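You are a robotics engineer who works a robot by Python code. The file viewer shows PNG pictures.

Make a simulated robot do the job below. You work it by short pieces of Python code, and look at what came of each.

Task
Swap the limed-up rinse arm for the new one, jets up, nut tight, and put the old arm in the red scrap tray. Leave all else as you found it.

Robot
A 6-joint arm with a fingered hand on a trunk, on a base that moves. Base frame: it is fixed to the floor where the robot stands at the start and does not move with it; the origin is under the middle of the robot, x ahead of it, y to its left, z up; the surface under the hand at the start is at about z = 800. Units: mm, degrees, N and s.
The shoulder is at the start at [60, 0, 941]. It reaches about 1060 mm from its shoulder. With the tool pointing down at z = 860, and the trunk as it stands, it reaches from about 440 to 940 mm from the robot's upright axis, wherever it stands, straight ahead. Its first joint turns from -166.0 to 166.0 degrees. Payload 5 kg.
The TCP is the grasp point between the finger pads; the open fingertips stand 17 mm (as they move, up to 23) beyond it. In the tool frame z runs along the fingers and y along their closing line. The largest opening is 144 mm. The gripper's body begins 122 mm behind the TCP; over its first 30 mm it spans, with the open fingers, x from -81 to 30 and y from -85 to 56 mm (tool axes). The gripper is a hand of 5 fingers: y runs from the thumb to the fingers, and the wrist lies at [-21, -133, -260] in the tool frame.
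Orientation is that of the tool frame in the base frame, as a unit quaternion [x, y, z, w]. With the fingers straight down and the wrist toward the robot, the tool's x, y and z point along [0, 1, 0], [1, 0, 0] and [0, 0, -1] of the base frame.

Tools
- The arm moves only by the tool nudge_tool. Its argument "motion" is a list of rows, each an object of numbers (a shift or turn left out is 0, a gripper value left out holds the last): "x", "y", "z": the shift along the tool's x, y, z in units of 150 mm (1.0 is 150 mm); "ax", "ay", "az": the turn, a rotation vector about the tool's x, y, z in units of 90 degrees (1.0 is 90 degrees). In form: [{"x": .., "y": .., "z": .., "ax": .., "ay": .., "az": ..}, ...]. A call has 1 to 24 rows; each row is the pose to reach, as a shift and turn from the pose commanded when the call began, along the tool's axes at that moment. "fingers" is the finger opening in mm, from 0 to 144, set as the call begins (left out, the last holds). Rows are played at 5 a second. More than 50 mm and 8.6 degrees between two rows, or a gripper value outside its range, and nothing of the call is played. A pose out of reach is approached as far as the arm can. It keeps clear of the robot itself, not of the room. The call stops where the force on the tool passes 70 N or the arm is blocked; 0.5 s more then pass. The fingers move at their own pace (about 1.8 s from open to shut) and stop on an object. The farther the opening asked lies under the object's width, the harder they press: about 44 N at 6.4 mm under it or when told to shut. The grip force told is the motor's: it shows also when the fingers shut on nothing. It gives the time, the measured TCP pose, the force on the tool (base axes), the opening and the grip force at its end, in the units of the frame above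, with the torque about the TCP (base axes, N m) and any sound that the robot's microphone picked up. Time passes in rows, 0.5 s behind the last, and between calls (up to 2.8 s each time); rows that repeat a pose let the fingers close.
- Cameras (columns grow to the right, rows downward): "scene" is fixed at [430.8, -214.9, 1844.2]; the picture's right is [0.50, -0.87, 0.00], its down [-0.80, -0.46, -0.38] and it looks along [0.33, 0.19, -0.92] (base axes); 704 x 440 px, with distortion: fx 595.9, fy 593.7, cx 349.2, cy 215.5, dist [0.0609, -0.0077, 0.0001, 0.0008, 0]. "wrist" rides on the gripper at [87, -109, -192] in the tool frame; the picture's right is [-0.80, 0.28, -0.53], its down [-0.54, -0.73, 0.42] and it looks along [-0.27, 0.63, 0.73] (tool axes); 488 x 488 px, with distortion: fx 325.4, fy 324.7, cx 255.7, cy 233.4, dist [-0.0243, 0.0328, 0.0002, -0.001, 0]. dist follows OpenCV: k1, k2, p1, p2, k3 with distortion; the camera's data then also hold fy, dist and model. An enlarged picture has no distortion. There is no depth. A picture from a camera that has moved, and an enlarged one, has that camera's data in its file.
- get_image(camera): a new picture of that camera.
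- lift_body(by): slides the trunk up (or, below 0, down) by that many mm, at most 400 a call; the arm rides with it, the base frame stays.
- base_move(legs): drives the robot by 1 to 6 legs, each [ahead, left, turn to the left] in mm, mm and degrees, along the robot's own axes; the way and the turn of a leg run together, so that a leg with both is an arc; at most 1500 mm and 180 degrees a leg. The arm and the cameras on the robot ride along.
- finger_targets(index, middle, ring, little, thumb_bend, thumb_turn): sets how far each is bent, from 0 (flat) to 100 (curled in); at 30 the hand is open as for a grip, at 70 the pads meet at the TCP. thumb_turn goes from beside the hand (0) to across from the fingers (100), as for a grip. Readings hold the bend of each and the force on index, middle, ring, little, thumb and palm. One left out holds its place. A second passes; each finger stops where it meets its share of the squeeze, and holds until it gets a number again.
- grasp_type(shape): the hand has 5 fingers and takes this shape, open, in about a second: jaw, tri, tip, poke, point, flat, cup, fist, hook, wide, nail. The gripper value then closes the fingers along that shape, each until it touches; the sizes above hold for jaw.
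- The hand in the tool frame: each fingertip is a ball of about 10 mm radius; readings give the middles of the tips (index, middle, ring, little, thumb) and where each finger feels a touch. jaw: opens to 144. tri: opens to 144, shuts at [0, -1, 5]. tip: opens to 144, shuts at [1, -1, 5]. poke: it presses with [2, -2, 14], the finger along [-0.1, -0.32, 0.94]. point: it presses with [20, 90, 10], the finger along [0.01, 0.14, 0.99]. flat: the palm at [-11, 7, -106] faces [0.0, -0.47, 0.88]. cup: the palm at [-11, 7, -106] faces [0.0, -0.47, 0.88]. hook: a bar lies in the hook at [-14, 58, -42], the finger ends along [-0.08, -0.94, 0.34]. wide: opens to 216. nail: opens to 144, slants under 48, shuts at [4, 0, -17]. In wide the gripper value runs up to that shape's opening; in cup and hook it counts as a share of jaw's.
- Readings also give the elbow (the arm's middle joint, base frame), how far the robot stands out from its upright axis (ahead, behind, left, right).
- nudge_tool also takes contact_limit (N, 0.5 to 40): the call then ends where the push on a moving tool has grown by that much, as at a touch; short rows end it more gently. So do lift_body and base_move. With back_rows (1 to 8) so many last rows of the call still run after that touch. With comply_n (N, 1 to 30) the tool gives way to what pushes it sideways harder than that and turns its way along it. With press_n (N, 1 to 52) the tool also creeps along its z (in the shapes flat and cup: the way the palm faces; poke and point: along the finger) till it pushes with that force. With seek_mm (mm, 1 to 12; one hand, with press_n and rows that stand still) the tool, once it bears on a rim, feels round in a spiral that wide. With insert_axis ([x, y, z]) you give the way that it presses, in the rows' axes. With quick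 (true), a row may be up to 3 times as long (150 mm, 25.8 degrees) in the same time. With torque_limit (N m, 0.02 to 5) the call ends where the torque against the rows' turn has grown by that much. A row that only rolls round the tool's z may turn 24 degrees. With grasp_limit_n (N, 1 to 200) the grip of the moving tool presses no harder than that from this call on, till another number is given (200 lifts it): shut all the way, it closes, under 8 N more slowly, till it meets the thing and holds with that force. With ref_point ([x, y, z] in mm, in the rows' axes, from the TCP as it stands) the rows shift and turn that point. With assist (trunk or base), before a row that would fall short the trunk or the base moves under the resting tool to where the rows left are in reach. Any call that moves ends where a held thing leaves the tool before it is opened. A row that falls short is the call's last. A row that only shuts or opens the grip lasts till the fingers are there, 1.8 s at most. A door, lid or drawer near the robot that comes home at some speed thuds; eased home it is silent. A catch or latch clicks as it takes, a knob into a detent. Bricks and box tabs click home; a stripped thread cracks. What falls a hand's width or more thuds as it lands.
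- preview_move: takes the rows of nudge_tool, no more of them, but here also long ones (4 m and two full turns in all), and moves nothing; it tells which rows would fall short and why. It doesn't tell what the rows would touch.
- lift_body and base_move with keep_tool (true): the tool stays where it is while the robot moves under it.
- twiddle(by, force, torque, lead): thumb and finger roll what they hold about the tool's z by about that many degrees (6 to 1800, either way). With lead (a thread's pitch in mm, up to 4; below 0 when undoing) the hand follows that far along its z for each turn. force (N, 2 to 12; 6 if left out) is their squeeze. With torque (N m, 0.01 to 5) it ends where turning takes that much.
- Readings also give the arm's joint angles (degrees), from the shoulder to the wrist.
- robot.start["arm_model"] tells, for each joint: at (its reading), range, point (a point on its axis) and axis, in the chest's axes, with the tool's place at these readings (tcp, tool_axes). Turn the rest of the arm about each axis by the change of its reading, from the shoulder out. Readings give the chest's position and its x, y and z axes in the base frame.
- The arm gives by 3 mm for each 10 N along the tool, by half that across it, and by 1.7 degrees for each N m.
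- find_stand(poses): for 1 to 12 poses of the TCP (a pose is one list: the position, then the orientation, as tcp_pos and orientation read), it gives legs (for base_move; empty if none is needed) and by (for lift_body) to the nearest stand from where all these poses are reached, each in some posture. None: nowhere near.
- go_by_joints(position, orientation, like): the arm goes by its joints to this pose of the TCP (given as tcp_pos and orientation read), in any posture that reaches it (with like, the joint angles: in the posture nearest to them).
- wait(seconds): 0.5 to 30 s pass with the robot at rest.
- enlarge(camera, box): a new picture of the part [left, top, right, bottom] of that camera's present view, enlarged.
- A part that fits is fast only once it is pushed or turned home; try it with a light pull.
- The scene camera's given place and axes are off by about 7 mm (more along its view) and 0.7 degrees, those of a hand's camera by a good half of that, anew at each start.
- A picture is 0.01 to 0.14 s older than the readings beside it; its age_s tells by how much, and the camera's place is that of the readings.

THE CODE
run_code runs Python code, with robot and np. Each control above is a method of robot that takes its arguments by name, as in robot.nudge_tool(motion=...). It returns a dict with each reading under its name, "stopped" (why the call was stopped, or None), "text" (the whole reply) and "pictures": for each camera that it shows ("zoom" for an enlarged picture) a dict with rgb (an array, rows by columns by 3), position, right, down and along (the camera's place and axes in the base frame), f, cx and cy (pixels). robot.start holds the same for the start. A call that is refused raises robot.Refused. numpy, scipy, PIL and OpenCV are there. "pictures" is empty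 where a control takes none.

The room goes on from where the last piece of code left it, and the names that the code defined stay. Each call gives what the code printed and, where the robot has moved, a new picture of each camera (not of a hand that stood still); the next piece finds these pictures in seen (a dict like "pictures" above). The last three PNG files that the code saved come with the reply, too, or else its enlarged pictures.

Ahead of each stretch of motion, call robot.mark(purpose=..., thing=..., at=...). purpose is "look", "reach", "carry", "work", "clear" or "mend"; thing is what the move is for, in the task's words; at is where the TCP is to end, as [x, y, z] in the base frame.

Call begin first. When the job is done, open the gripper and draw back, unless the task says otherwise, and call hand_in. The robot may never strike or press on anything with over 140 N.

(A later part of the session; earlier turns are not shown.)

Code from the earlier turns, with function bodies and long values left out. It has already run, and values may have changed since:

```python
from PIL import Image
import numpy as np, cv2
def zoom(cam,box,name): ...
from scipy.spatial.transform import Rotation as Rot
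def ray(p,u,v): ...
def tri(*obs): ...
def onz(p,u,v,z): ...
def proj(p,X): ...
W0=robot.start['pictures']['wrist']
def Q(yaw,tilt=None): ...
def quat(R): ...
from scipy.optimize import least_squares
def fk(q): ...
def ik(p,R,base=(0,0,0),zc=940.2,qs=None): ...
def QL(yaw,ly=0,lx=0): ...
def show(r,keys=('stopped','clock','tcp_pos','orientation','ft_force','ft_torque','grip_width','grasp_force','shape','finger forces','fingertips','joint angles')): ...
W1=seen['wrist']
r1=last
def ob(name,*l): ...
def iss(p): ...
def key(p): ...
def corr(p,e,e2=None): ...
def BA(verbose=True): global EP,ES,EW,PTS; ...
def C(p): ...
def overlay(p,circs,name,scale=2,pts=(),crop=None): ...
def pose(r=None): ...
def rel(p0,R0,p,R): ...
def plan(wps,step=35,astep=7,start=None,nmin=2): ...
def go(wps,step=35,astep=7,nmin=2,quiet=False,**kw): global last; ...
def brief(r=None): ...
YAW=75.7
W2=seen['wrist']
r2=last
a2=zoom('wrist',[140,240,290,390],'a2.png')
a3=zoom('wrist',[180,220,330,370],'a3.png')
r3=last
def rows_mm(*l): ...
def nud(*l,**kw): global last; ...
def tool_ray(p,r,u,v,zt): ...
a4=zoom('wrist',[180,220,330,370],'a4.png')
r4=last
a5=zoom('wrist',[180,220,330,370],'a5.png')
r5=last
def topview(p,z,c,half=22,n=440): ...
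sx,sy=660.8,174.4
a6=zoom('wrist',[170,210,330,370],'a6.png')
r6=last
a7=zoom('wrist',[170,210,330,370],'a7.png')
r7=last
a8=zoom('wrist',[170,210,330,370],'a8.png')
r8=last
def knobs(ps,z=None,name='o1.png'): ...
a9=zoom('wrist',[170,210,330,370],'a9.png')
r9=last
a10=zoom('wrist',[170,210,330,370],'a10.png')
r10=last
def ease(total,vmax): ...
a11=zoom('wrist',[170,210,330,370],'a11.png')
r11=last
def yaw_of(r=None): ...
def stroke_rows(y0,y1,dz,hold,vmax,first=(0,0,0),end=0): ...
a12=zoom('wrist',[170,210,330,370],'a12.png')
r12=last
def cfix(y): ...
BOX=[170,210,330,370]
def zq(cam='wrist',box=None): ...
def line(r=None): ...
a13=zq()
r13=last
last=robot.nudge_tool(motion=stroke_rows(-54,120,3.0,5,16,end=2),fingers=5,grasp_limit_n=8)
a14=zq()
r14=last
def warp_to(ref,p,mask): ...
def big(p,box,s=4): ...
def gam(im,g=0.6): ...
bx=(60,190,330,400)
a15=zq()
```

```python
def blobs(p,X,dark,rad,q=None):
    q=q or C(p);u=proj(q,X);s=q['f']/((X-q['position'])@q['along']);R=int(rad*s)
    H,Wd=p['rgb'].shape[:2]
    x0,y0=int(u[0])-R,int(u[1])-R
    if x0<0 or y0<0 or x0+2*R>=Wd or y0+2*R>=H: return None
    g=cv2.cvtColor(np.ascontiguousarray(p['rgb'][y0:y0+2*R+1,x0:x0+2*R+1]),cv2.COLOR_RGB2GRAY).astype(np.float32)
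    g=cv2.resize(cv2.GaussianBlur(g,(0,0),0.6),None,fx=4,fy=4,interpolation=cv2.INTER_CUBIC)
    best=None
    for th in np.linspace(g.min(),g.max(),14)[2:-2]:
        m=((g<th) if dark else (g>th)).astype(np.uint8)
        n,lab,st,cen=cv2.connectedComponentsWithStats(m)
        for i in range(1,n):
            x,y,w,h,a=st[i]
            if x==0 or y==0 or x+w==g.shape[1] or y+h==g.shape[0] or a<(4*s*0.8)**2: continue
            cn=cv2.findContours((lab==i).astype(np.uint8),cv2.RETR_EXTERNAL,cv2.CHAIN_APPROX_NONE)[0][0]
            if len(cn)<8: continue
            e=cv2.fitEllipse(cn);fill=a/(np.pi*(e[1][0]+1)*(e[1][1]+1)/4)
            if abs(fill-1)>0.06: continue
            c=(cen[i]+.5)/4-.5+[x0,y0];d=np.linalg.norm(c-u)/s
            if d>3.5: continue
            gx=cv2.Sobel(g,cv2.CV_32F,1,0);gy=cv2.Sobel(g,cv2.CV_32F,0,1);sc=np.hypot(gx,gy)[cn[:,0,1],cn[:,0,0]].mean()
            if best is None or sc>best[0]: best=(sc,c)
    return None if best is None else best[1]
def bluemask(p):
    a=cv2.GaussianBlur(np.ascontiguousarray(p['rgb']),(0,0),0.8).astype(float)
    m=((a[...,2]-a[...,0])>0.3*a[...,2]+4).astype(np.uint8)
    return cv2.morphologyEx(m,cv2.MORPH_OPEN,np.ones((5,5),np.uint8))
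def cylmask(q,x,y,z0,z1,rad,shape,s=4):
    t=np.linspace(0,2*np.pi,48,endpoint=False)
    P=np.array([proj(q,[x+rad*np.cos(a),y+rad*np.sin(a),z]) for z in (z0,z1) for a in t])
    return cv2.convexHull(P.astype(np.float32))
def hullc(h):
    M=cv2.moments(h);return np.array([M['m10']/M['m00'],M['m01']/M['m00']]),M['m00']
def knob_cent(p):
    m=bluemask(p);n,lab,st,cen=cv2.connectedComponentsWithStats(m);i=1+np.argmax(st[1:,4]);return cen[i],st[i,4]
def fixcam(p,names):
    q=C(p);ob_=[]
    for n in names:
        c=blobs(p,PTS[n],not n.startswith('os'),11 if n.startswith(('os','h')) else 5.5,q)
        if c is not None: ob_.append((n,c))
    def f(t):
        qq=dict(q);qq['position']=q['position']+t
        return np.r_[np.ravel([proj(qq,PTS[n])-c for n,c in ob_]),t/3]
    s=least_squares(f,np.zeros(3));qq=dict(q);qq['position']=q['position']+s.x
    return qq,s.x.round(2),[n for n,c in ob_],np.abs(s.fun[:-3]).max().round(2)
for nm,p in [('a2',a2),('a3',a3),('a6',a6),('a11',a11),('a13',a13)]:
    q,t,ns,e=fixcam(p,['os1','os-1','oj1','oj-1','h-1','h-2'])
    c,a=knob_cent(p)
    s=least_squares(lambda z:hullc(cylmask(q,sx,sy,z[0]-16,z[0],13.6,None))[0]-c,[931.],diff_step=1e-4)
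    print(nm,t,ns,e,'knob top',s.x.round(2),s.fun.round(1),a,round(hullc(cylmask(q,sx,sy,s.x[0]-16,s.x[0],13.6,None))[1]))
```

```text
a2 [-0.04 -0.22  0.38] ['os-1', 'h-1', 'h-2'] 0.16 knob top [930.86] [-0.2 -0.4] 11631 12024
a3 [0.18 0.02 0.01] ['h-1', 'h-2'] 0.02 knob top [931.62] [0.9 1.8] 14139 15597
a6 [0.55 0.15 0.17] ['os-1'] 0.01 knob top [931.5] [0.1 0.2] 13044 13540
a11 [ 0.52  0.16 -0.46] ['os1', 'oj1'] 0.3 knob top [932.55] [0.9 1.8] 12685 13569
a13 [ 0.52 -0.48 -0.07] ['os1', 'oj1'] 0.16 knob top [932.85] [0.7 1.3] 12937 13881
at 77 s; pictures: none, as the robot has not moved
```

```python
def knobtop(p):
    q,t,ns,e=fixcam(p,['os1','os-1','oj1','oj-1','h-1','h-2'])
    c,a=knob_cent(p)
    s=least_squares(lambda z:hullc(cylmask(q,sx,sy,z[0]-16,z[0],13.6,None))[0]-c,[931.],diff_step=1e-4)
    return round(float(s.x[0]),2),s.fun.round(1),ns
def undo(back_dz,first=(0,0,0),lift=3.5):
    global last,pa,pb
    last=robot.nudge_tool(motion=stroke_rows(120,-54,back_dz,2,23,first=first),fingers=40);line()
    pa=zq();print('top',knobtop(pa))
    rows=stroke_rows(-54,120,1.0,5,16)
    for k in (0.5,1,1):
        rr=dict(stroke_rows(-54,120,1.0+(lift-1)*k,5,16)[-1]);rows.append(rr)
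    last=robot.nudge_tool(motion=rows,fingers=5,grasp_limit_n=8);line()
    pb=zq()
    Image.fromarray(gam(np.hstack([big(pa,bx,2),big(pb,bx,2)]))).save('o1.png')
robot.mark(purpose='work',thing='nut',at=[sx,sy,933])
undo(-2.5,first=(0,0,0))
```

```text
t 82.7 tcp [661.6, 174.4, 929.1] yaw -53.9 F [-0.2, 0.1, 0.1] T [-0.02, -0.02, 0.01] w 40.7 ff [0.0, 0.1, 0.1, 0.0, 0.0, 0.0] stopped None
top (933.61, array([1.1, 2.2]), ['os1', 'oj1'])
t 88.1 tcp [658.8, 173.3, 929.6] yaw 120.3 F [2.5, 0.5, -4.7] T [0.01, -0.01, -0.04] w 22.9 ff [1.2, 4.9, 0.0, 0.1, 5.2, 0.0] stopped None
   touch [[6.7, 10.7, 5.1], [-9.3, 12.3, 5.3], None, None, [0.1, -13.0, 4.4]]
at 88 s; pictures: scene, wrist, o1.png
```

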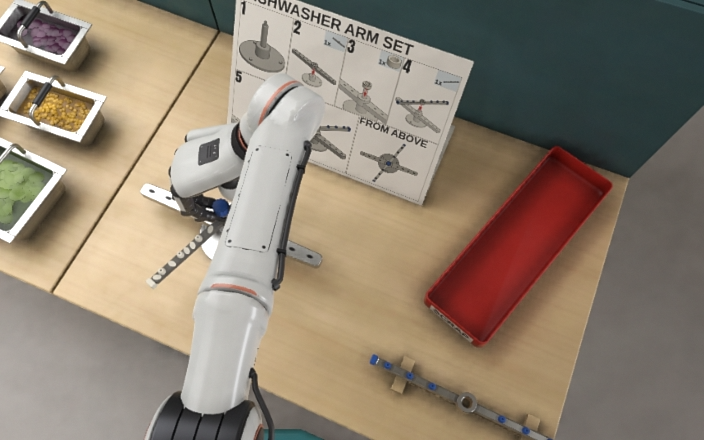

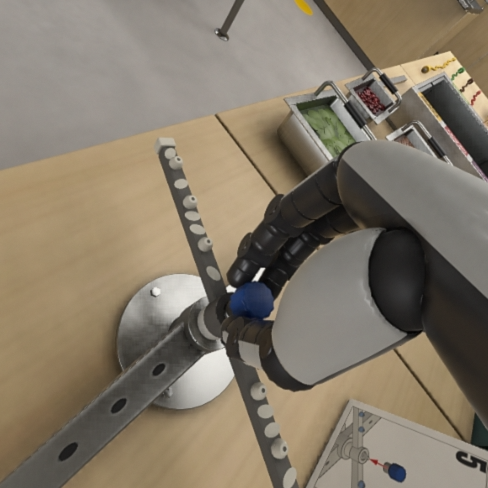

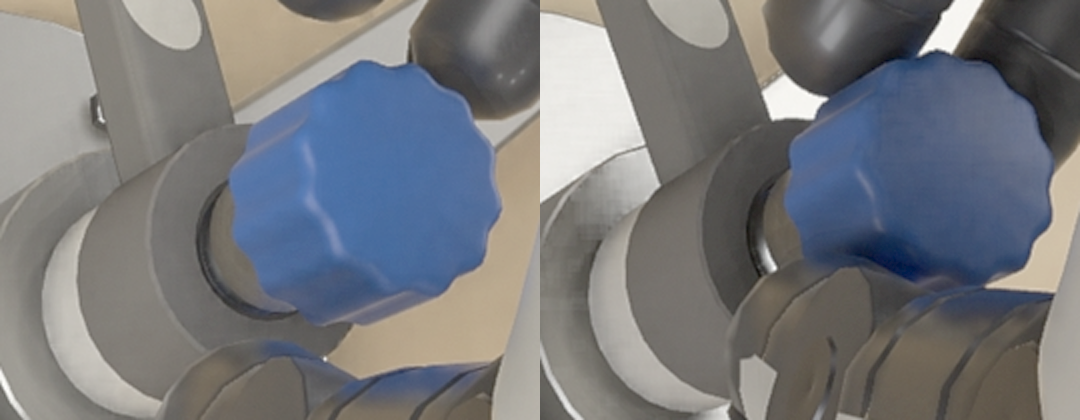

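```python
nst=0
for k in range(3):
    undo(-2.6,first=(0.3,0.2,0) if k==0 else (0,0,0));nst+=1
    if last.get('mean force',last['ft_force'])[2]>-2.2 or last['stopped']: break
print(nst)
```

```text
t 93.0 tcp [661.6, 174.1, 928.0] yaw -53.7 F [-0.7, 0.0, -0.7] T [-0.05, 0.0, -0.01] w 41.3 ff [0.0, 0.1, 0.0, 0.0, 0.0, 0.0] stopped None
top (934.25, array([0.4, 0.8]), ['os1', 'oj1'])
t 98.3 tcp [659.1, 174.2, 931.3] yaw 120.3 F [2.6, -1.2, -5.5] T [0.04, 0.0, -0.01] w 19.1 ff [2.0, 4.7, 0.1, 0.0, 6.0, 0.1] stopped None
   touch [[6.1, 11.1, 5.1], [-8.1, 11.6, 6.5], None, None, [0.3, -13.2, 4.9]]
t 103.8 tcp [661.6, 174.3, 930.5] yaw -53.9 F [0.4, -0.8, -0.6] T [-0.01, 0.02, 0.01] w 38.8 ff [0.1, 0.0, 0.1, 0.1, 0.1, 0.0] stopped None
top (934.73, array([0.9, 1.7]), ['os1', 'oj1'])
t 109.2 tcp [659.8, 174.2, 931.5] yaw 120.1 F [1.9, 1.7, -4.2] T [0.02, -0.05, -0.06] w 16.2 ff [4.1, 5.6, 0.0, 0.0, 6.8, 0.1] stopped None
   touch [[8.1, 9.6, 6.3], [-8.1, 11.8, 6.2], None, None, [-1.3, -12.9, 5.6]]
t 114.3 tcp [662.0, 173.6, 930.1] yaw -53.6 F [-0.3, 0.1, 0.3] T [0.0, -0.03, -0.01] w 38.5 ff [0.0, 0.1, 0.0, 0.0, 0.1, 0.1] stopped None
top (935.45, array([1.1, 2.2]), ['os1', 'oj1'])
t 119.5 tcp [659.7, 173.4, 932.6] yaw 120.3 F [2.2, 0.1, -3.7] T [0.0, 0.0, -0.04] w 19.6 ff [1.8, 4.3, 0.0, 0.0, 5.8, 0.0] stopped None
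   touch [[6.8, 11.8, 5.1], [-8.5, 11.9, 6.5], None, None, [-0.3, -12.0, 4.5]]
3
at 120 s; pictures: scene, wrist, o1.png
```

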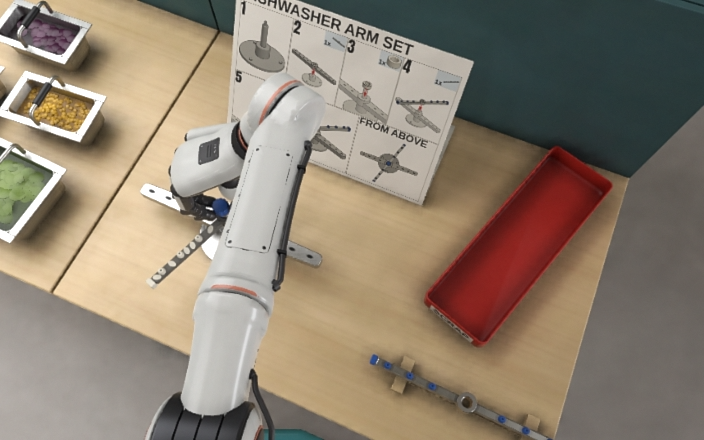

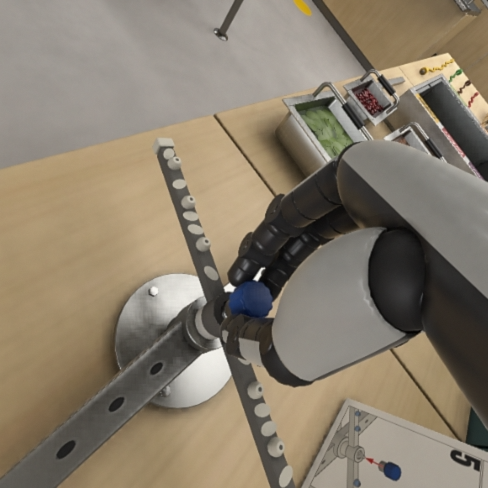

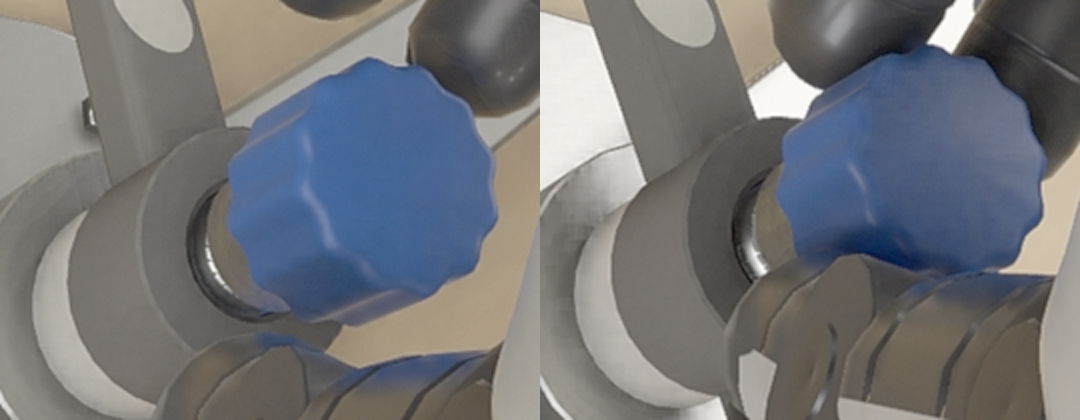

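```python
for k in range(3):
    undo(-2.9);nst+=1
    if last.get('mean force',last['ft_force'])[2]>-2.2 or last['stopped']: break
print(nst)
```

```text
t 124.8 tcp [661.1, 175.0, 930.6] yaw -53.7 F [0.2, 0.7, -0.8] T [0.03, 0.01, 0.03] w 40.8 ff [0.1, 0.0, 0.1, 0.0, 0.1, 0.1] stopped None
top (936.05, array([0.9, 1.8]), ['os1', 'oj1'])
t 130.0 tcp [658.1, 173.6, 932.5] yaw 120.1 F [3.6, -3.1, -5.3] T [0.04, 0.01, -0.08] w 21.4 ff [0.7, 3.2, 0.0, 0.1, 6.9, 0.1] stopped None
   touch [[7.4, 10.3, 4.7], [-9.5, 10.9, 4.3], None, None, [0.0, -12.8, 3.1]]
t 134.9 tcp [662.8, 175.0, 932.6] yaw -53.7 F [-0.4, 0.6, 0.0] T [-0.02, -0.02, 0.01] w 40.6 ff [0.1, 0.0, 0.0, 0.0, 0.1, 0.0] stopped None
top (936.32, array([0.7, 1.4]), ['os1', 'oj1'])
t 140.3 tcp [658.6, 173.7, 935.9] yaw 120.1 F [0.4, -0.1, -0.2] T [-0.01, -0.01, 0.04] w 17.9 ff [3.7, 4.3, 0.1, 0.0, 6.9, 0.0] stopped None
   touch [[7.0, 9.4, 5.4], [-9.2, 10.3, 5.2], None, None, [-0.3, -13.0, 3.7]]
5
at 140 s; pictures: scene, wrist, o1.png
```

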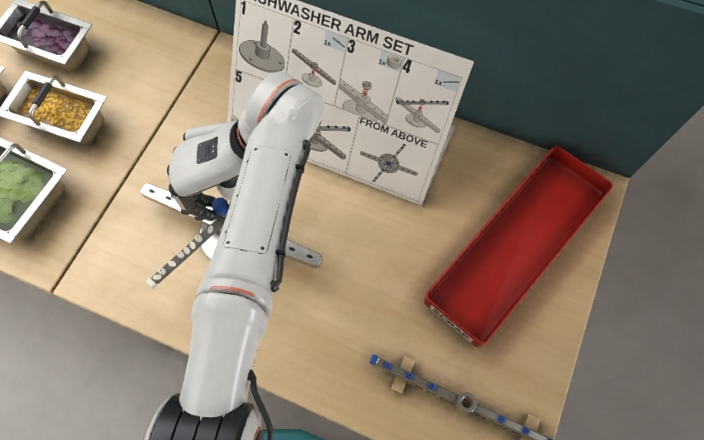

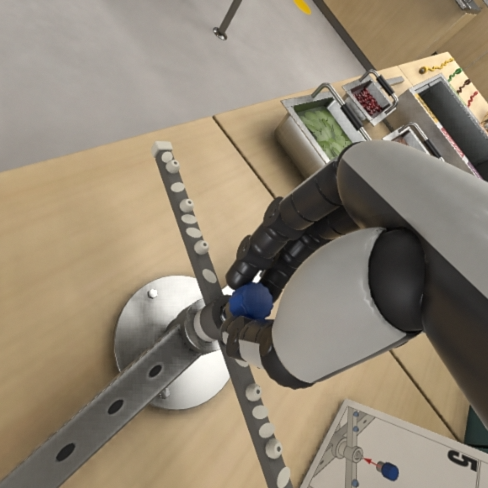

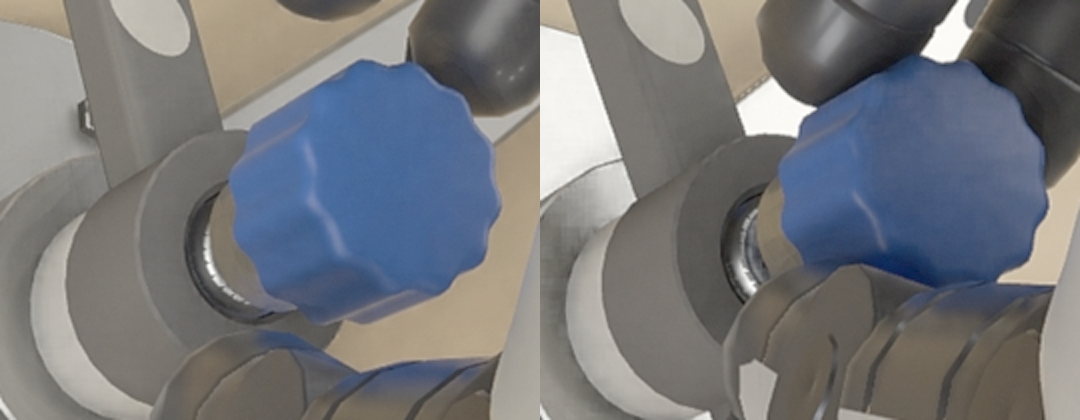

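```python
NP=np.array([565.,40.])
p,R=pose()
robot.mark(purpose='carry',thing='nut',at=[NP[0],NP[1],828])
nud((0,0,-4),(0,0,-11),(0,0,-20),(0,0,-30))
a16=zq();r16=last
Image.fromarray(gam(big(a16,(20,170,350,440),3))).save('o1.png')
```

```text
clock: 141.6
tcp_pos: [658.8, 174.3, 965.7]
orientation: [-0.26, 0.966, 0.001, 0.002]
ft_force: [0.2, 0.4, -0.3]
ft_torque: [0.0, -0.01, 0.02]
grip_width: 17.9
grasp_force: 8.1
shape: tri
bend: [67.0, 66.0, 100.0, 100.0, 64.0, 100.0]
finger forces: [3.8, 3.8, 0.0, 0.1, 6.2, 0.0]
fingertips: [[12.2, 15.0, 5.3], [-12.9, 18.2, 5.3], [-34.5, -6.6, -93.6], [-53.0, -7.1, -100.5], [-1.5, -22.5, 4.1]]
touch: [[6.7, 10.4, 6.5], [-8.2, 10.4, 5.4], -, -, [-0.9, -13.0, 3.6]]
joint angles: [-15.0, 26.2, 0.0, 71.2, 2.1, 108.2, -136.3]
joints allow a turn about the tool's z of: [220.0, -20.0]
yaw 120.13 zaxis [ 0.0033  0.003  -1.    ]
at 142 s; pictures: scene, wrist, o1.png
```

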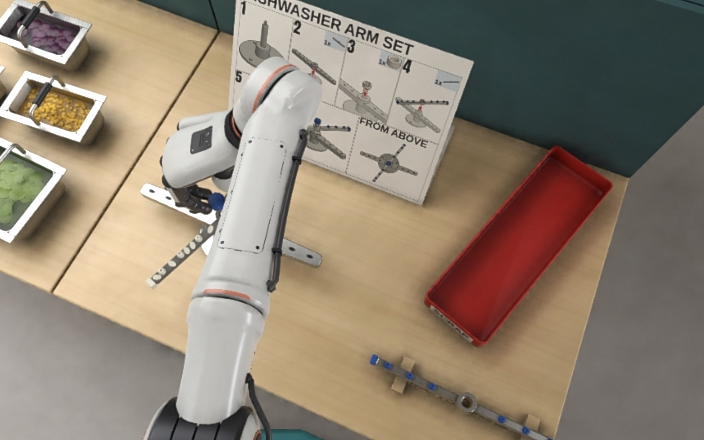

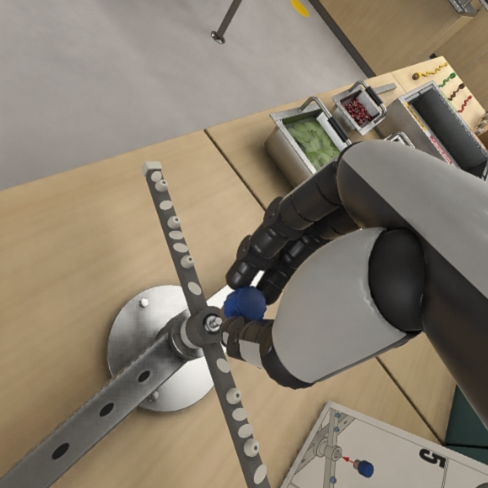

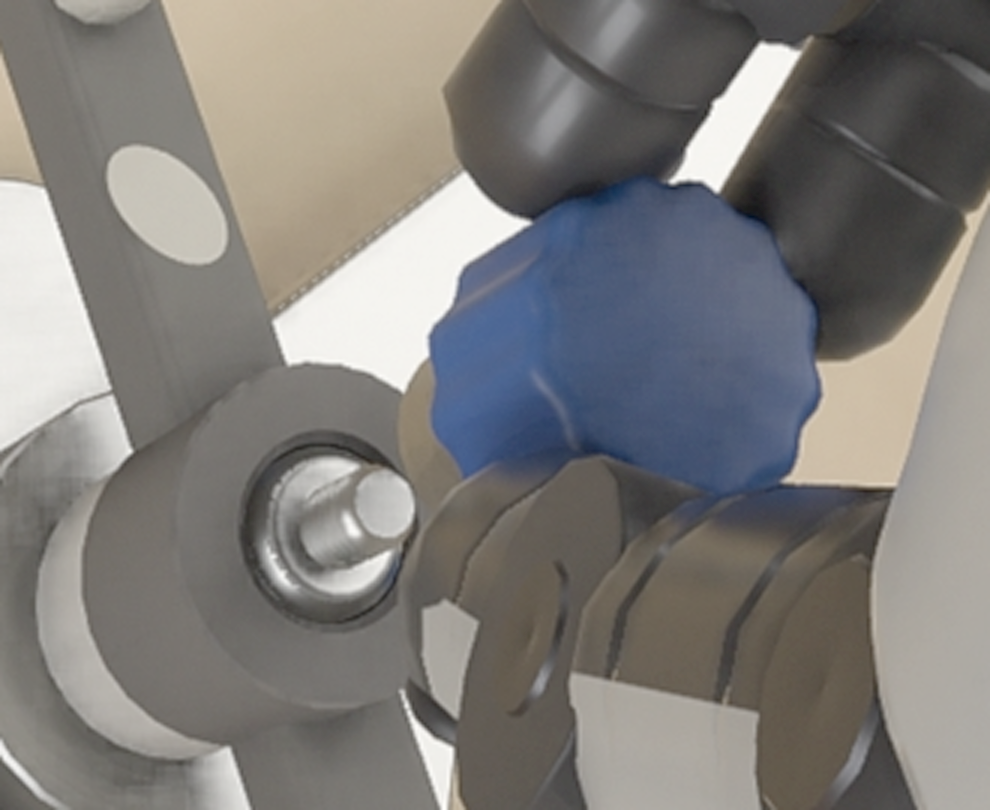

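```python
s17=zoom('scene',[170,170,270,240],'s17.png')
a17=zoom('wrist',[200,260,290,350],'a17.png')
def nutlines(p,r,c,ax,name,scale=2,sl=16,srad=8.5,g=0.6):
    P,R=pose(r);q=C(p);ax=np.array(ax,float);ax/=np.linalg.norm(ax)
    e1=np.cross(ax,[0,1,0]);e1/=np.linalg.norm(e1);e2=np.cross(ax,e1)
    im=gam(cv2.resize(np.ascontiguousarray(p['rgb']),None,fx=scale,fy=scale,interpolation=cv2.INTER_CUBIC),g)
    for (h,rad,col) in [(0,13.5,(255,0,0)),(16,13.8,(0,255,0)),(16+sl,srad,(255,255,0))]:
        for t in np.linspace(0,2*np.pi,60,endpoint=False):
            X=P+R@(np.array(c)+ax*h+rad*(e1*np.cos(t)+e2*np.sin(t)))
            u=(proj(q,X)+.5)*scale-.5;cv2.circle(im,(int(round(u[0])),int(round(u[1]))),1,col,-1)
    Image.fromarray(im).save(name)
nutlines(a17,r16,(-0.5,-0.5,2),(0,0,1),'o1.png')
```

```text
s17.png (442, 704, 3) {'position': array([ 430.8, -214.9, 1844.2]), 'right': array([ 0.4951, -0.8688,  0.    ]), 'down': array([-0.8029, -0.4576, -0.3819]), 'along': array([ 0.3318,  0.1891, -0.9242]), 'f': 3748.4, 'cx': 1161.6, 'cy': 286.8, 'age_s': 0.098}
a17.png (488, 488, 3) {'position': array([ 636.5,   36.8, 1155.2]), 'right': array([0.5445, 0.6426, 0.5391]), 'down': array([ 0.8348, -0.3527, -0.4227]), 'along': array([-0.0816,  0.6802, -0.7285]), 'f': 1754.8, 'cx': 301.3, 'cy': -144.1, 'age_s': 0.045}
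at 142 s; pictures: s17.png, a17.png, o1.png
```

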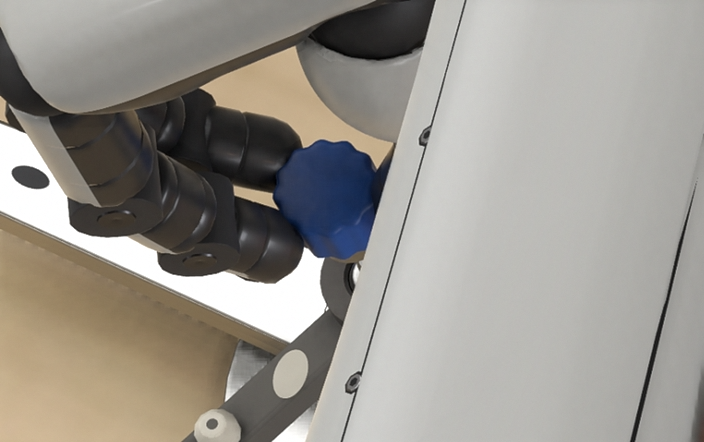

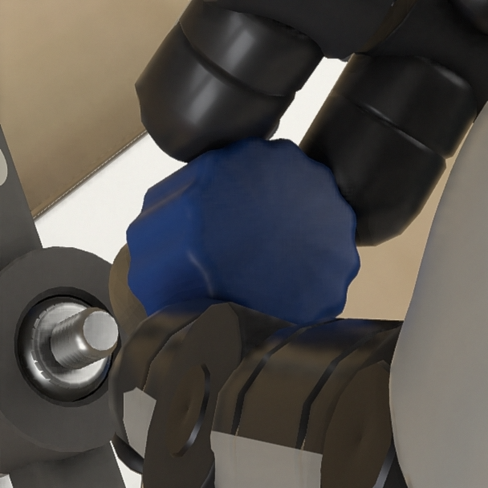

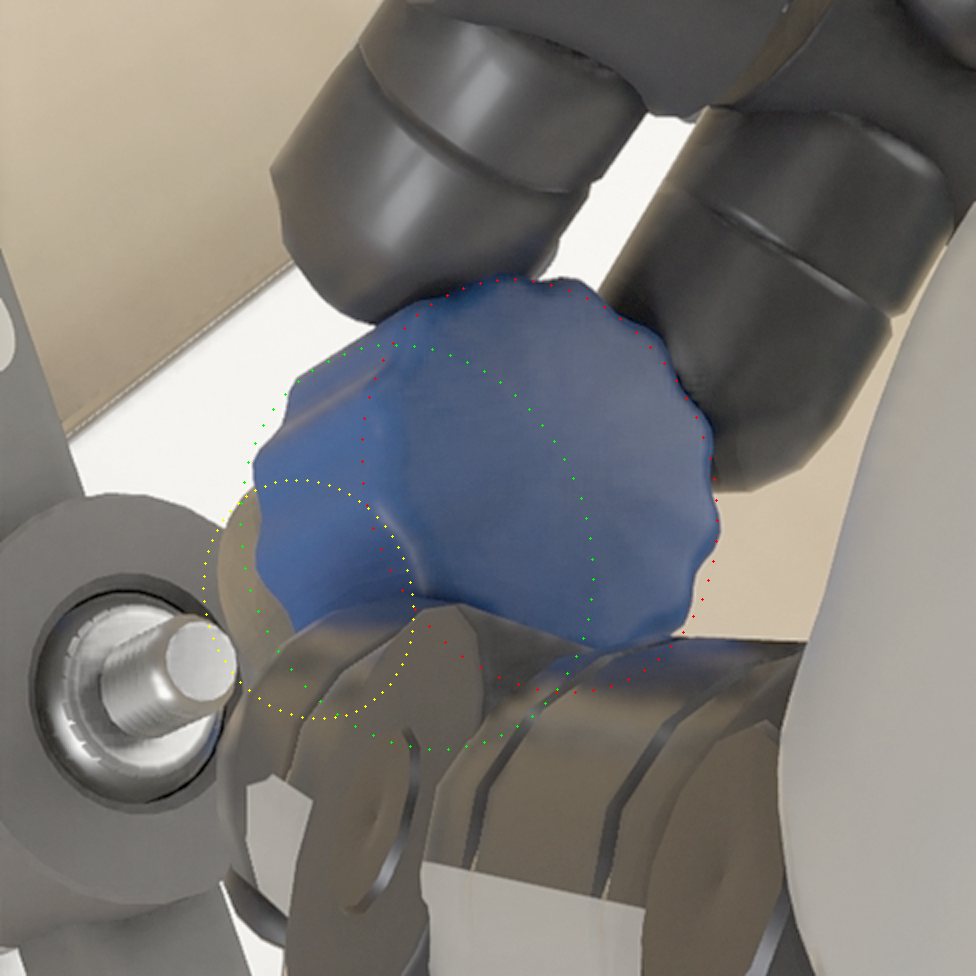

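```python
robot.mark(purpose='carry',thing='nut',at=[NP[0],NP[1],834])
go([([590,70,950],Q(85)),([NP[0],NP[1],880],Q(YAW)),([NP[0],NP[1],848],Q(YAW))],step=22,astep=6)
a18=zoom('wrist',[200,260,290,350],'a18.png');r18=last
```

```text
13 rows
clock: 145.2
tcp_pos: [564.5, 41.5, 846.2]
orientation: [0.123, 0.992, 0.001, 0.0]
ft_force: [1.1, 0.2, -0.2]
ft_torque: [0.0, 0.0, 0.0]
grip_width: 18.3
grasp_force: 7.7
shape: tri
bend: [66.0, 66.0, 100.0, 100.0, 64.0, 100.0]
finger forces: [3.8, 4.2, 0.0, 0.0, 6.6, 0.0]
fingertips: [[11.4, 16.1, 6.1], [-13.3, 18.1, 5.9], [-34.5, -6.6, -93.6], [-53.0, -7.1, -100.5], [-1.5, -22.5, 4.1]]
touch: [[6.6, 11.0, 5.6], [-7.2, 13.0, 4.7], -, -, [-0.6, -13.2, 3.9]]
joint angles: [-2.5, -4.4, 0.0, 127.2, 29.6, 59.6, -110.6]
joints allow a turn about the tool's z of: [30.0, -70.0]
yaw 75.86 zaxis [ 2.e-04  2.e-03 -1.e+00]
a18.png (488, 488, 3) {'position': array([ 453.4,  -43.6, 1037. ]), 'right': array([0.8432, 0.0796, 0.5316]), 'down': array([ 0.3464, -0.8367, -0.4242]), 'along': array([ 0.4111,  0.5419, -0.7331]), 'f': 1754.8, 'cx': 301.3, 'cy': -144.1, 'age_s': 0.054}
at 145 s; pictures: scene, wrist, a18.png
```

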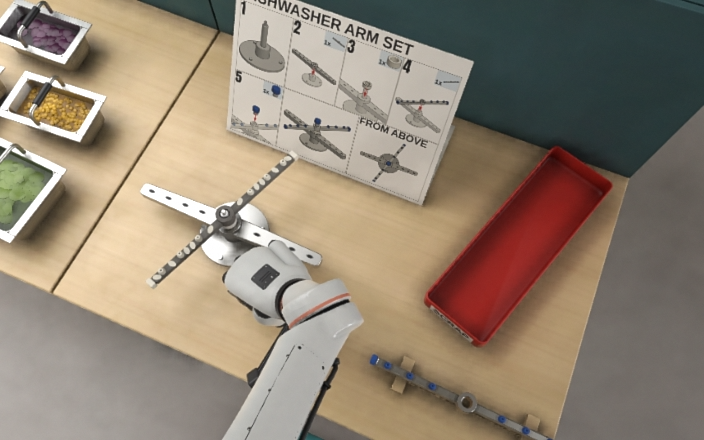

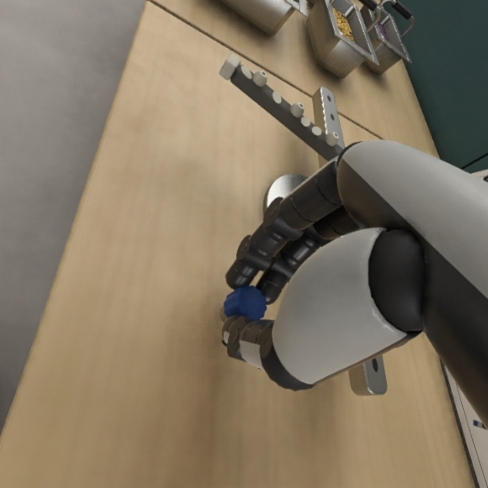

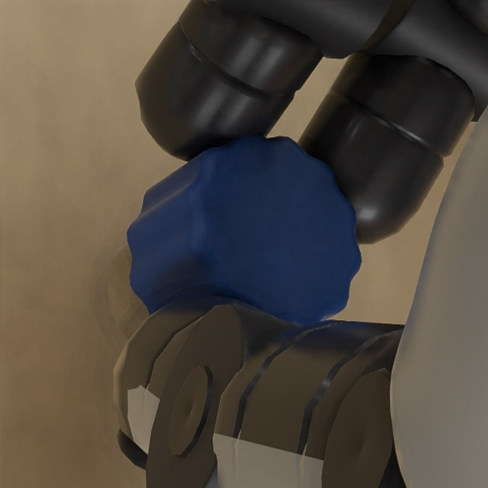

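```python
nud(*[(0,0,z) for z in (4,7,9,11,13,15,17,19,21)],contact_limit=2.5)
a19=zoom('wrist',[200,260,290,350],'a19.png');r19=last
s19=zoom('scene',[185,185,265,250],'s19.png')
```

```text
clock: 147.4
tcp_pos: [564.3, 39.6, 831.3]
orientation: [0.123, 0.992, 0.001, 0.0]
ft_force: [-0.2, -0.3, 0.8]
ft_torque: [0.03, 0.04, 0.01]
grip_width: 18.5
grasp_force: 8.1
shape: tri
bend: [66.0, 66.0, 100.0, 100.0, 64.0, 100.0]
finger forces: [4.2, 4.2, 0.1, 0.0, 6.9, 0.0]
fingertips: [[11.4, 16.1, 6.1], [-13.0, 18.5, 4.7], [-34.5, -6.6, -93.6], [-53.0, -7.1, -100.5], [-0.7, -22.0, 3.6]]
touch: [[8.1, 9.2, 5.5], [-7.7, 10.1, 4.7], -, -, [-1.0, -12.6, 3.8]]
joint angles: [-2.3, -3.1, 0.0, 128.3, 31.7, 57.7, -112.5]
joints allow a turn about the tool's z of: [30.0, -70.0]
stopped in row 9: the force on the tool changed by as much as was asked; the commanded pose now lies on the row's line, as far along as the tool got
yaw 75.86 zaxis [ 2.e-04  2.e-03 -1.e+00]
a19.png (488, 488, 3) {'position': array([ 452.9,  -45.5, 1022.6]), 'right': array([0.8425, 0.0778, 0.5331]), 'down': array([ 0.3467, -0.8357, -0.4259]), 'along': array([ 0.4124,  0.5436, -0.731 ]), 'f': 1754.8, 'cx': 301.3, 'cy': -144.1, 'age_s': 0.046}
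s19.png (442, 704, 3) {'position': array([ 430.8, -214.9, 1844.2]), 'right': array([ 0.4951, -0.8688,  0.    ]), 'down': array([-0.8029, -0.4576, -0.3819]), 'along': array([ 0.3318,  0.1891, -0.9242]), 'f': 4040.0, 'cx': 1191.3, 'cy': 207.1, 'age_s': 0.099}
at 147 s; pictures: scene, wrist, a19.png, s19.png
```

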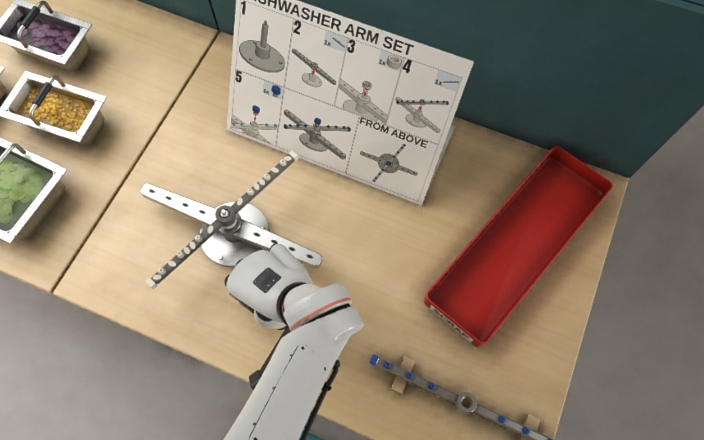

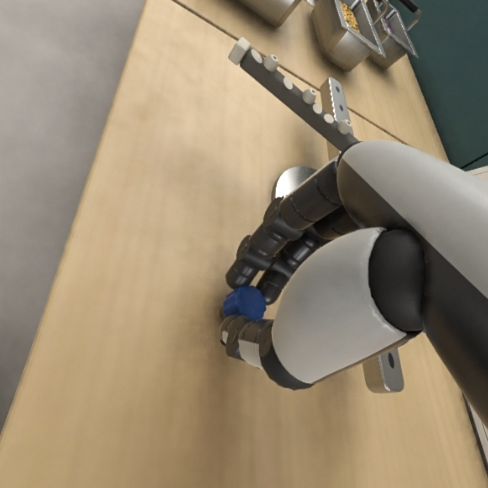

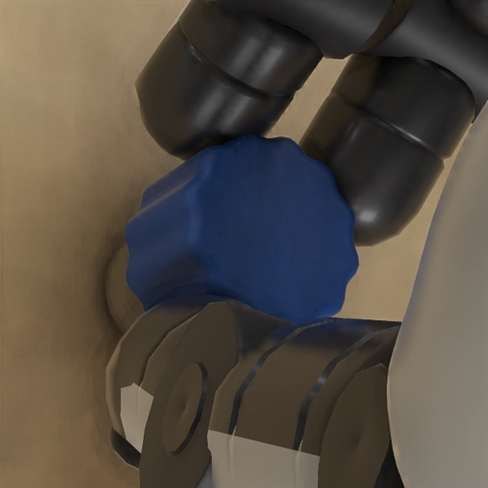

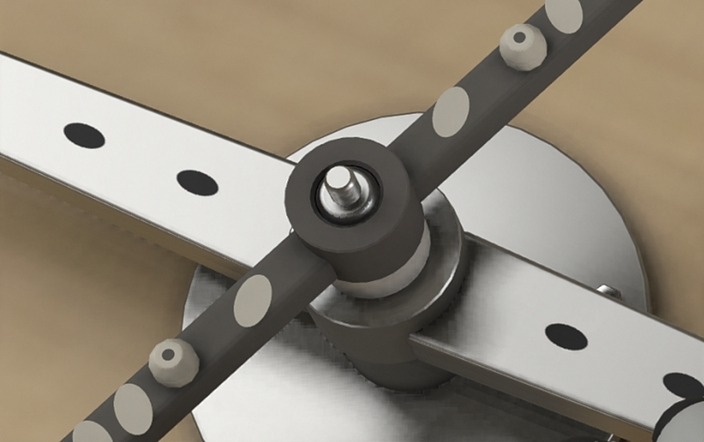

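```python
NUTPOSE=pose(r19)
robot.mark(purpose='reach',thing='old rinse arm',at=[sx,sy,893])
p0,R0=pose()
rows=[dict(x=0,y=0,z=0)]*3+plan([([p0[0],p0[1],865],Q(YAW)),([585,70,925],Q(YAW)),([645,152,945],Q(YAW)),([sx,sy,935],Q(YAW))],step=28)
last=robot.nudge_tool(motion=rows,fingers=50);brief()
a20=zq();r20=last;W20=seen['wrist'] if False else last['pictures']['wrist']
s20=zoom('scene',[230,270,330,340],'s20.png')
```

```text
clock: 152.2
tcp_pos: [662.3, 172.6, 932.7]
orientation: [0.123, 0.992, 0.001, 0.0]
ft_force: [1.1, -0.1, 0.6]
ft_torque: [0.0, 0.0, 0.0]
grip_width: 50.5
grasp_force: 0.2
shape: tri
bend: [56.0, 56.0, 95.0, 96.0, 56.0, 100.0]
finger forces: [0.0, 0.0, 0.1, 0.0, 0.1, 0.1]
fingertips: [[13.1, 34.7, 5.3], [-11.9, 35.2, 5.8], [-35.2, -9.8, -78.7], [-50.5, -10.6, -88.2], [-1.0, -37.0, 3.3]]
joint angles: [-15.6, 10.9, 0.0, 96.8, 19.4, 63.9, -88.2]
joints allow a turn about the tool's z of: [180.0, -70.0]
yaw 75.86 zaxis [ 2.e-04  2.e-03 -1.e+00]
Traceback (most recent call last):
  File "code39", line 7, in <module>
    a20=zq();r20=last;W20=seen['wrist'] if False else last['pictures']['wrist']
                                                      ~~~~~~~~~~~~~~~~^^^^^^^^^
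KeyError: 'wrist'
at 152 s; pictures: scene, wrist, 117_zoom.png
```

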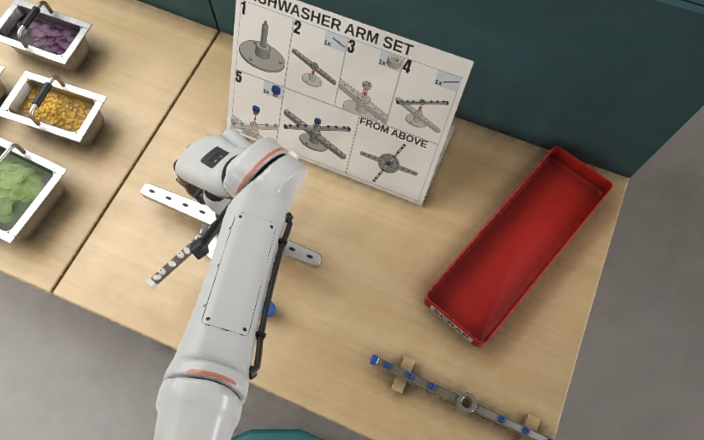

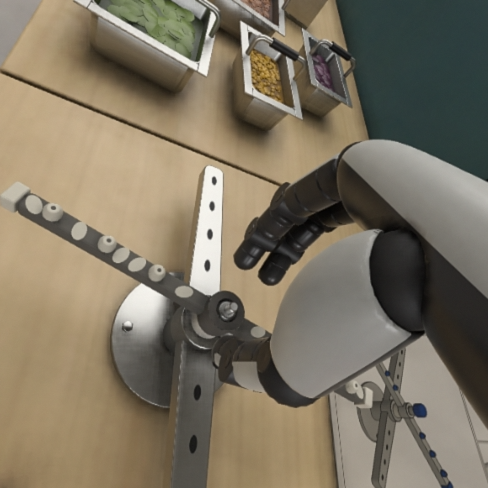

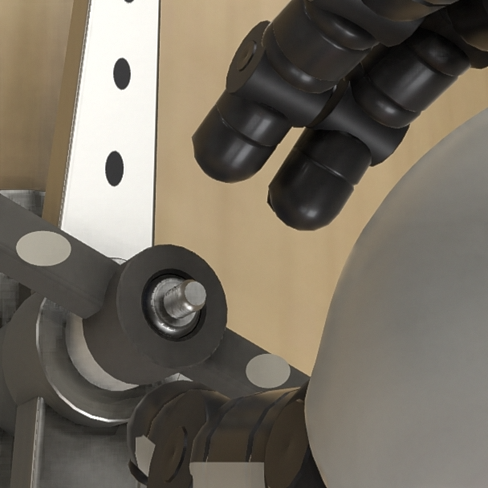

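```python
W20=seen['wrist']
pairs=[(W0,robot.start),(W1,r1),(W2,r2),(a3,r3),(a4,r4),(a5,r5),(a6,r6),(a7,r7),(a8,r8),(a9,r9),(a10,r10),(a11,r11),(a12,r12),(a13,r13),(a14,r14),(a16,r16),(a18,r18),(a19,r19),(a20,r20)]
ts=[];Rs=[]
for p,r in pairs:
    P,R=pose(r);ts.append(R.T@(p['position']-P));Rs.append(R.T@np.array([p['right'],p['down'],p['along']]).T)
ts=np.array(ts);print(ts.mean(0),ts.std(0))
HR=Rot.from_matrix(np.array(Rs)).mean().as_matrix();HT=ts.mean(0);print(HR.T.round(4))
def handeye():
    return HT+HR@EW[:3],HR@Rot.from_rotvec(np.radians(EW[3:])).as_matrix()
def cam_at(p,P,R):
    t,Rc=handeye();q=dict(p);q['position']=P+R@t;q['right'],q['down'],q['along']=(R@Rc).T;return q
FIX=['h1','h2','h3','h4','h-1','h-2','h-3','h-4']
OLD=['os1','os-1','oj1','oj-1','oj2','oj-2','oj3','oj-3']
def locate(r,pics,names,verbose=True,extra=()):
    P,R=pose(r);ob_=list(extra)
    for p in pics:
        q=cam_at(p,P,R)
        for n in names:
            if (PTS[n]-q['position'])@q['along']<50: continue
            if n.startswith(('oj','nj')) and p['f']<600: continue
            c=blobs(p,PTS[n],not n.startswith('os'),11 if n.startswith(('os','h')) else 5.5,q)
            if c is not None: ob_.append((p,n,c))
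    def mk(x): return P+x[:3],Rot.from_rotvec(np.radians(x[3:])).as_matrix()@R
    def f(x):
        PP,RR=mk(x)
        return np.r_[np.ravel([(proj(cam_at(p,PP,RR),PTS[n])-c)/(0.35 if p['f']<600 else 0.6) for p,n,c in ob_]),x[:3]/1.5,x[3:]/0.3]
    s=least_squares(f,np.zeros(6),loss='soft_l1');PP,RR=mk(s.x)
    if verbose: print('TCP',PP.round(2),'d',s.x.round(2),'zaxis',RR[:,2].round(4),'yaw',round(np.degrees(np.arctan2(RR[1,1],RR[0,1])),2),[n for p,n,c in ob_],'res',np.abs(s.fun[:-6]).max().round(1))
    return PP,RR
b20=zq(box=[0,160,260,420]);c20=zq(box=[110,290,308,488])
P20,R20=locate(r20,[a20,b20,c20],FIX+OLD)
q=cam_at(a20,P20,R20)
print('stud top',[onz(q,194.5,294,z) for z in (908,910,912)],'hub top',[onz(q,171.5,306,z) for z in (896,898,900)])
print('stud',tri((q,194.5,294),(C(s19),338.5,177)),'hub',tri((q,171.5,306),(C(s19),347.5,194.5)))
```

```text
[  87.69478343 -108.80289834 -190.30248761] [0.7767767  0.75203663 0.81409594]
[[-0.7965  0.2839 -0.5339]
 [-0.5422 -0.7261  0.4228]
 [-0.2677  0.6262  0.7323]]
TCP [663.44 173.18 932.67] d [ 1.14  0.58 -0.03 -0.06  0.18 -0.12] zaxis [-3.e-03  9.e-04 -1.e+00] yaw 75.74 ['h-1', 'h-2', 'os-1', 'h1', 'h-1', 'h-2', 'h-3', 'h-4', 'os-1', 'oj-1', 'oj-2', 'oj-3', 'h1', 'h2'] res 0.5
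stud top [array([661.8, 174.9, 908. ]), array([660.8, 174.1, 910. ]), array([659.9, 173.3, 912. ])] hub top [array([661.7, 174.8, 896. ]), array([660.7, 174. , 898. ]), array([659.8, 173.3, 900. ])]
stud (array([661.1, 174.3, 909.6]), [0.0, 0.0]) hub (array([661.2, 174.5, 897. ]), [0.1, 0.1])
at 152 s; pictures: 119_zoom.png, 120_zoom.png
```

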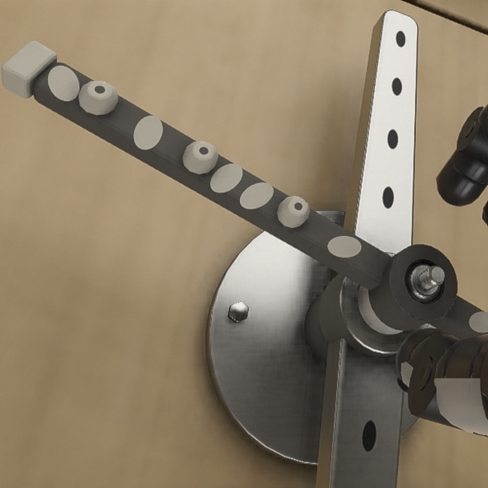

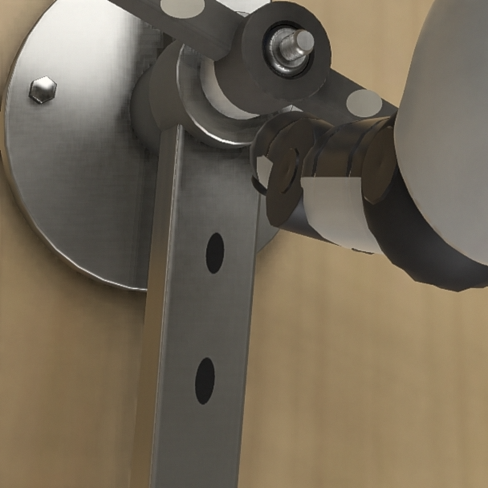

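```python
sx,sy=661.0,174.3
robot.mark(purpose='reach',thing='old rinse arm',at=[sx,sy,892.5])
rows=plan([([sx,sy,915],Q(YAW)),([sx-.3,sy,892.5],Q(YAW))],step=14,start=(P20,R20))
last=robot.nudge_tool(motion=rows,fingers=46,contact_limit=6);line()
if not last['stopped']:
    nud(*[(0,0,0)]*5,fingers=8,grasp_limit_n=14)
a21=zq();r21=last
b21=zq(box=[0,160,260,420]);c21=zq(box=[110,290,308,488])
P21,R21=locate(r21,[a21,b21,c21],FIX)
Image.fromarray(gam(big(a21,(0,0,488,488),2))).save('o1.png')
```

```text
t 154.2 tcp [658.8, 173.6, 893.1] yaw 75.9 F [0.9, -0.4, -0.1] T [-0.01, 0.0, 0.01] w 45.5 ff [0.0, 0.0, 0.0, 0.0, 0.1, 0.0] stopped None
clock: 156.0
tcp_pos: [658.7, 173.7, 893.3]
orientation: [0.124, 0.992, 0.001, 0.0]
ft_force: [-0.3, 0.0, -0.4]
mean force: [-0.15, 0.02, 0.24]
ft_torque: [-0.01, -0.01, 0.0]
grip_width: 21.6
grasp_force: 10.0
shape: tri
bend: [65.0, 64.0, 100.0, 100.0, 63.0, 100.0]
finger forces: [4.8, 5.5, 0.0, 0.0, 9.3, 0.1]
fingertips: [[12.4, 19.1, 6.7], [-11.9, 20.2, 5.7], [-34.0, -9.1, -89.9], [-52.5, -8.8, -98.4], [-0.6, -24.3, 3.7]]
touch: [[8.0, 13.6, 6.1], [-7.9, 15.8, 6.0], -, -, [-1.3, -16.1, 3.3]]
joint angles: [-15.9, 12.0, 0.0, 101.0, 23.6, 58.6, -90.5]
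joints allow a turn about the tool's z of: [30.0, -70.0]
yaw 75.75 zaxis [ 2.e-04  2.e-03 -1.e+00]
TCP [659.51 173.95 893.61] d [ 0.81  0.25  0.31  0.   -0.02 -0.02] zaxis [ 6.0e-04  2.1e-03 -1.0e+00] yaw 75.73 ['h-1', 'h1', 'h-1', 'h-2', 'h-3', 'h1', 'h2'] res 0.5
at 156 s; pictures: scene, wrist, o1.png
```

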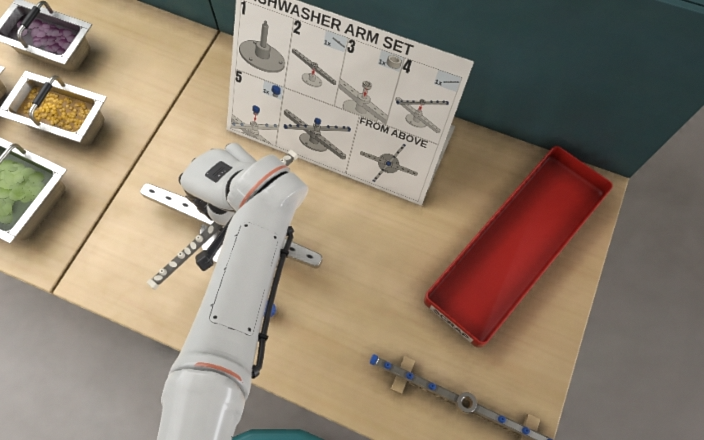

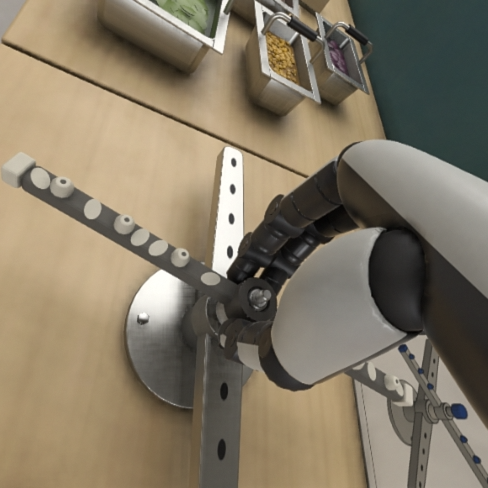

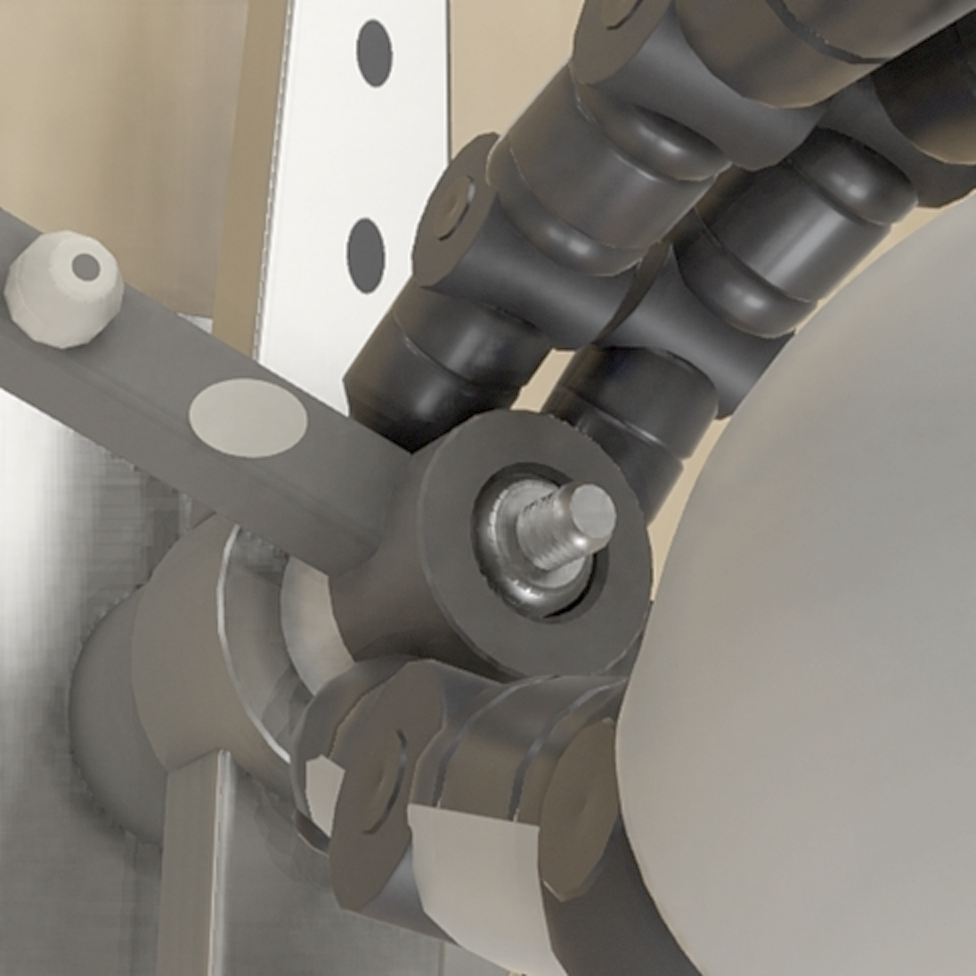

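```python
robot.mark(purpose='carry',thing='old rinse arm',at=[659.5,174,945])
nud(*[(0,0,-z) for z in (0,2,6,11,16,21,27,34,43,52)],fingers=0,grasp_limit_n=16,contact_limit=9)
a22=zq();r22=last
b22=zq(box=[0,160,260,420]);c22=zq(box=[110,290,308,488])
P22,R22=locate(r22,[a22,b22,c22],FIX)
Image.fromarray(gam(big(a22,(0,0,488,488),2))).save('o1.png')
```

```text
clock: 158.8
tcp_pos: [659.4, 175.5, 946.4]
orientation: [0.123, 0.992, 0.001, 0.0]
ft_force: [-1.1, 0.5, -1.2]
ft_torque: [-0.03, 0.0, 0.01]
grip_width: 21.3
grasp_force: 15.9
shape: tri
bend: [65.0, 64.0, 100.0, 100.0, 63.0, 100.0]
finger forces: [7.2, 8.2, 0.0, 0.0, 14.3, 0.1]
fingertips: [[11.4, 17.9, 6.4], [-12.9, 21.5, 6.3], [-34.7, -7.1, -93.0], [-53.0, -8.3, -100.5], [-1.3, -24.0, 3.7]]
touch: [[8.3, 12.1, 5.9], [-9.4, 13.8, 5.9], -, -, [-1.5, -16.1, 3.8]]
joint angles: [-16.0, 10.0, 0.0, 96.0, 18.2, 65.3, -87.1]
joints allow a turn about the tool's z of: [170.0, -70.0]
yaw 75.86 zaxis [ 2.e-04  2.e-03 -1.e+00]
TCP [659.14 175.16 946.42] d [-0.26 -0.34  0.02 -0.02  0.02 -0.11] zaxis [-0.      0.0017 -1.    ] yaw 75.76 ['h-2', 'h1', 'h-2', 'h-3', 'h-4', 'h1', 'h2'] res 0.6
at 159 s; pictures: scene, wrist, o1.png
```

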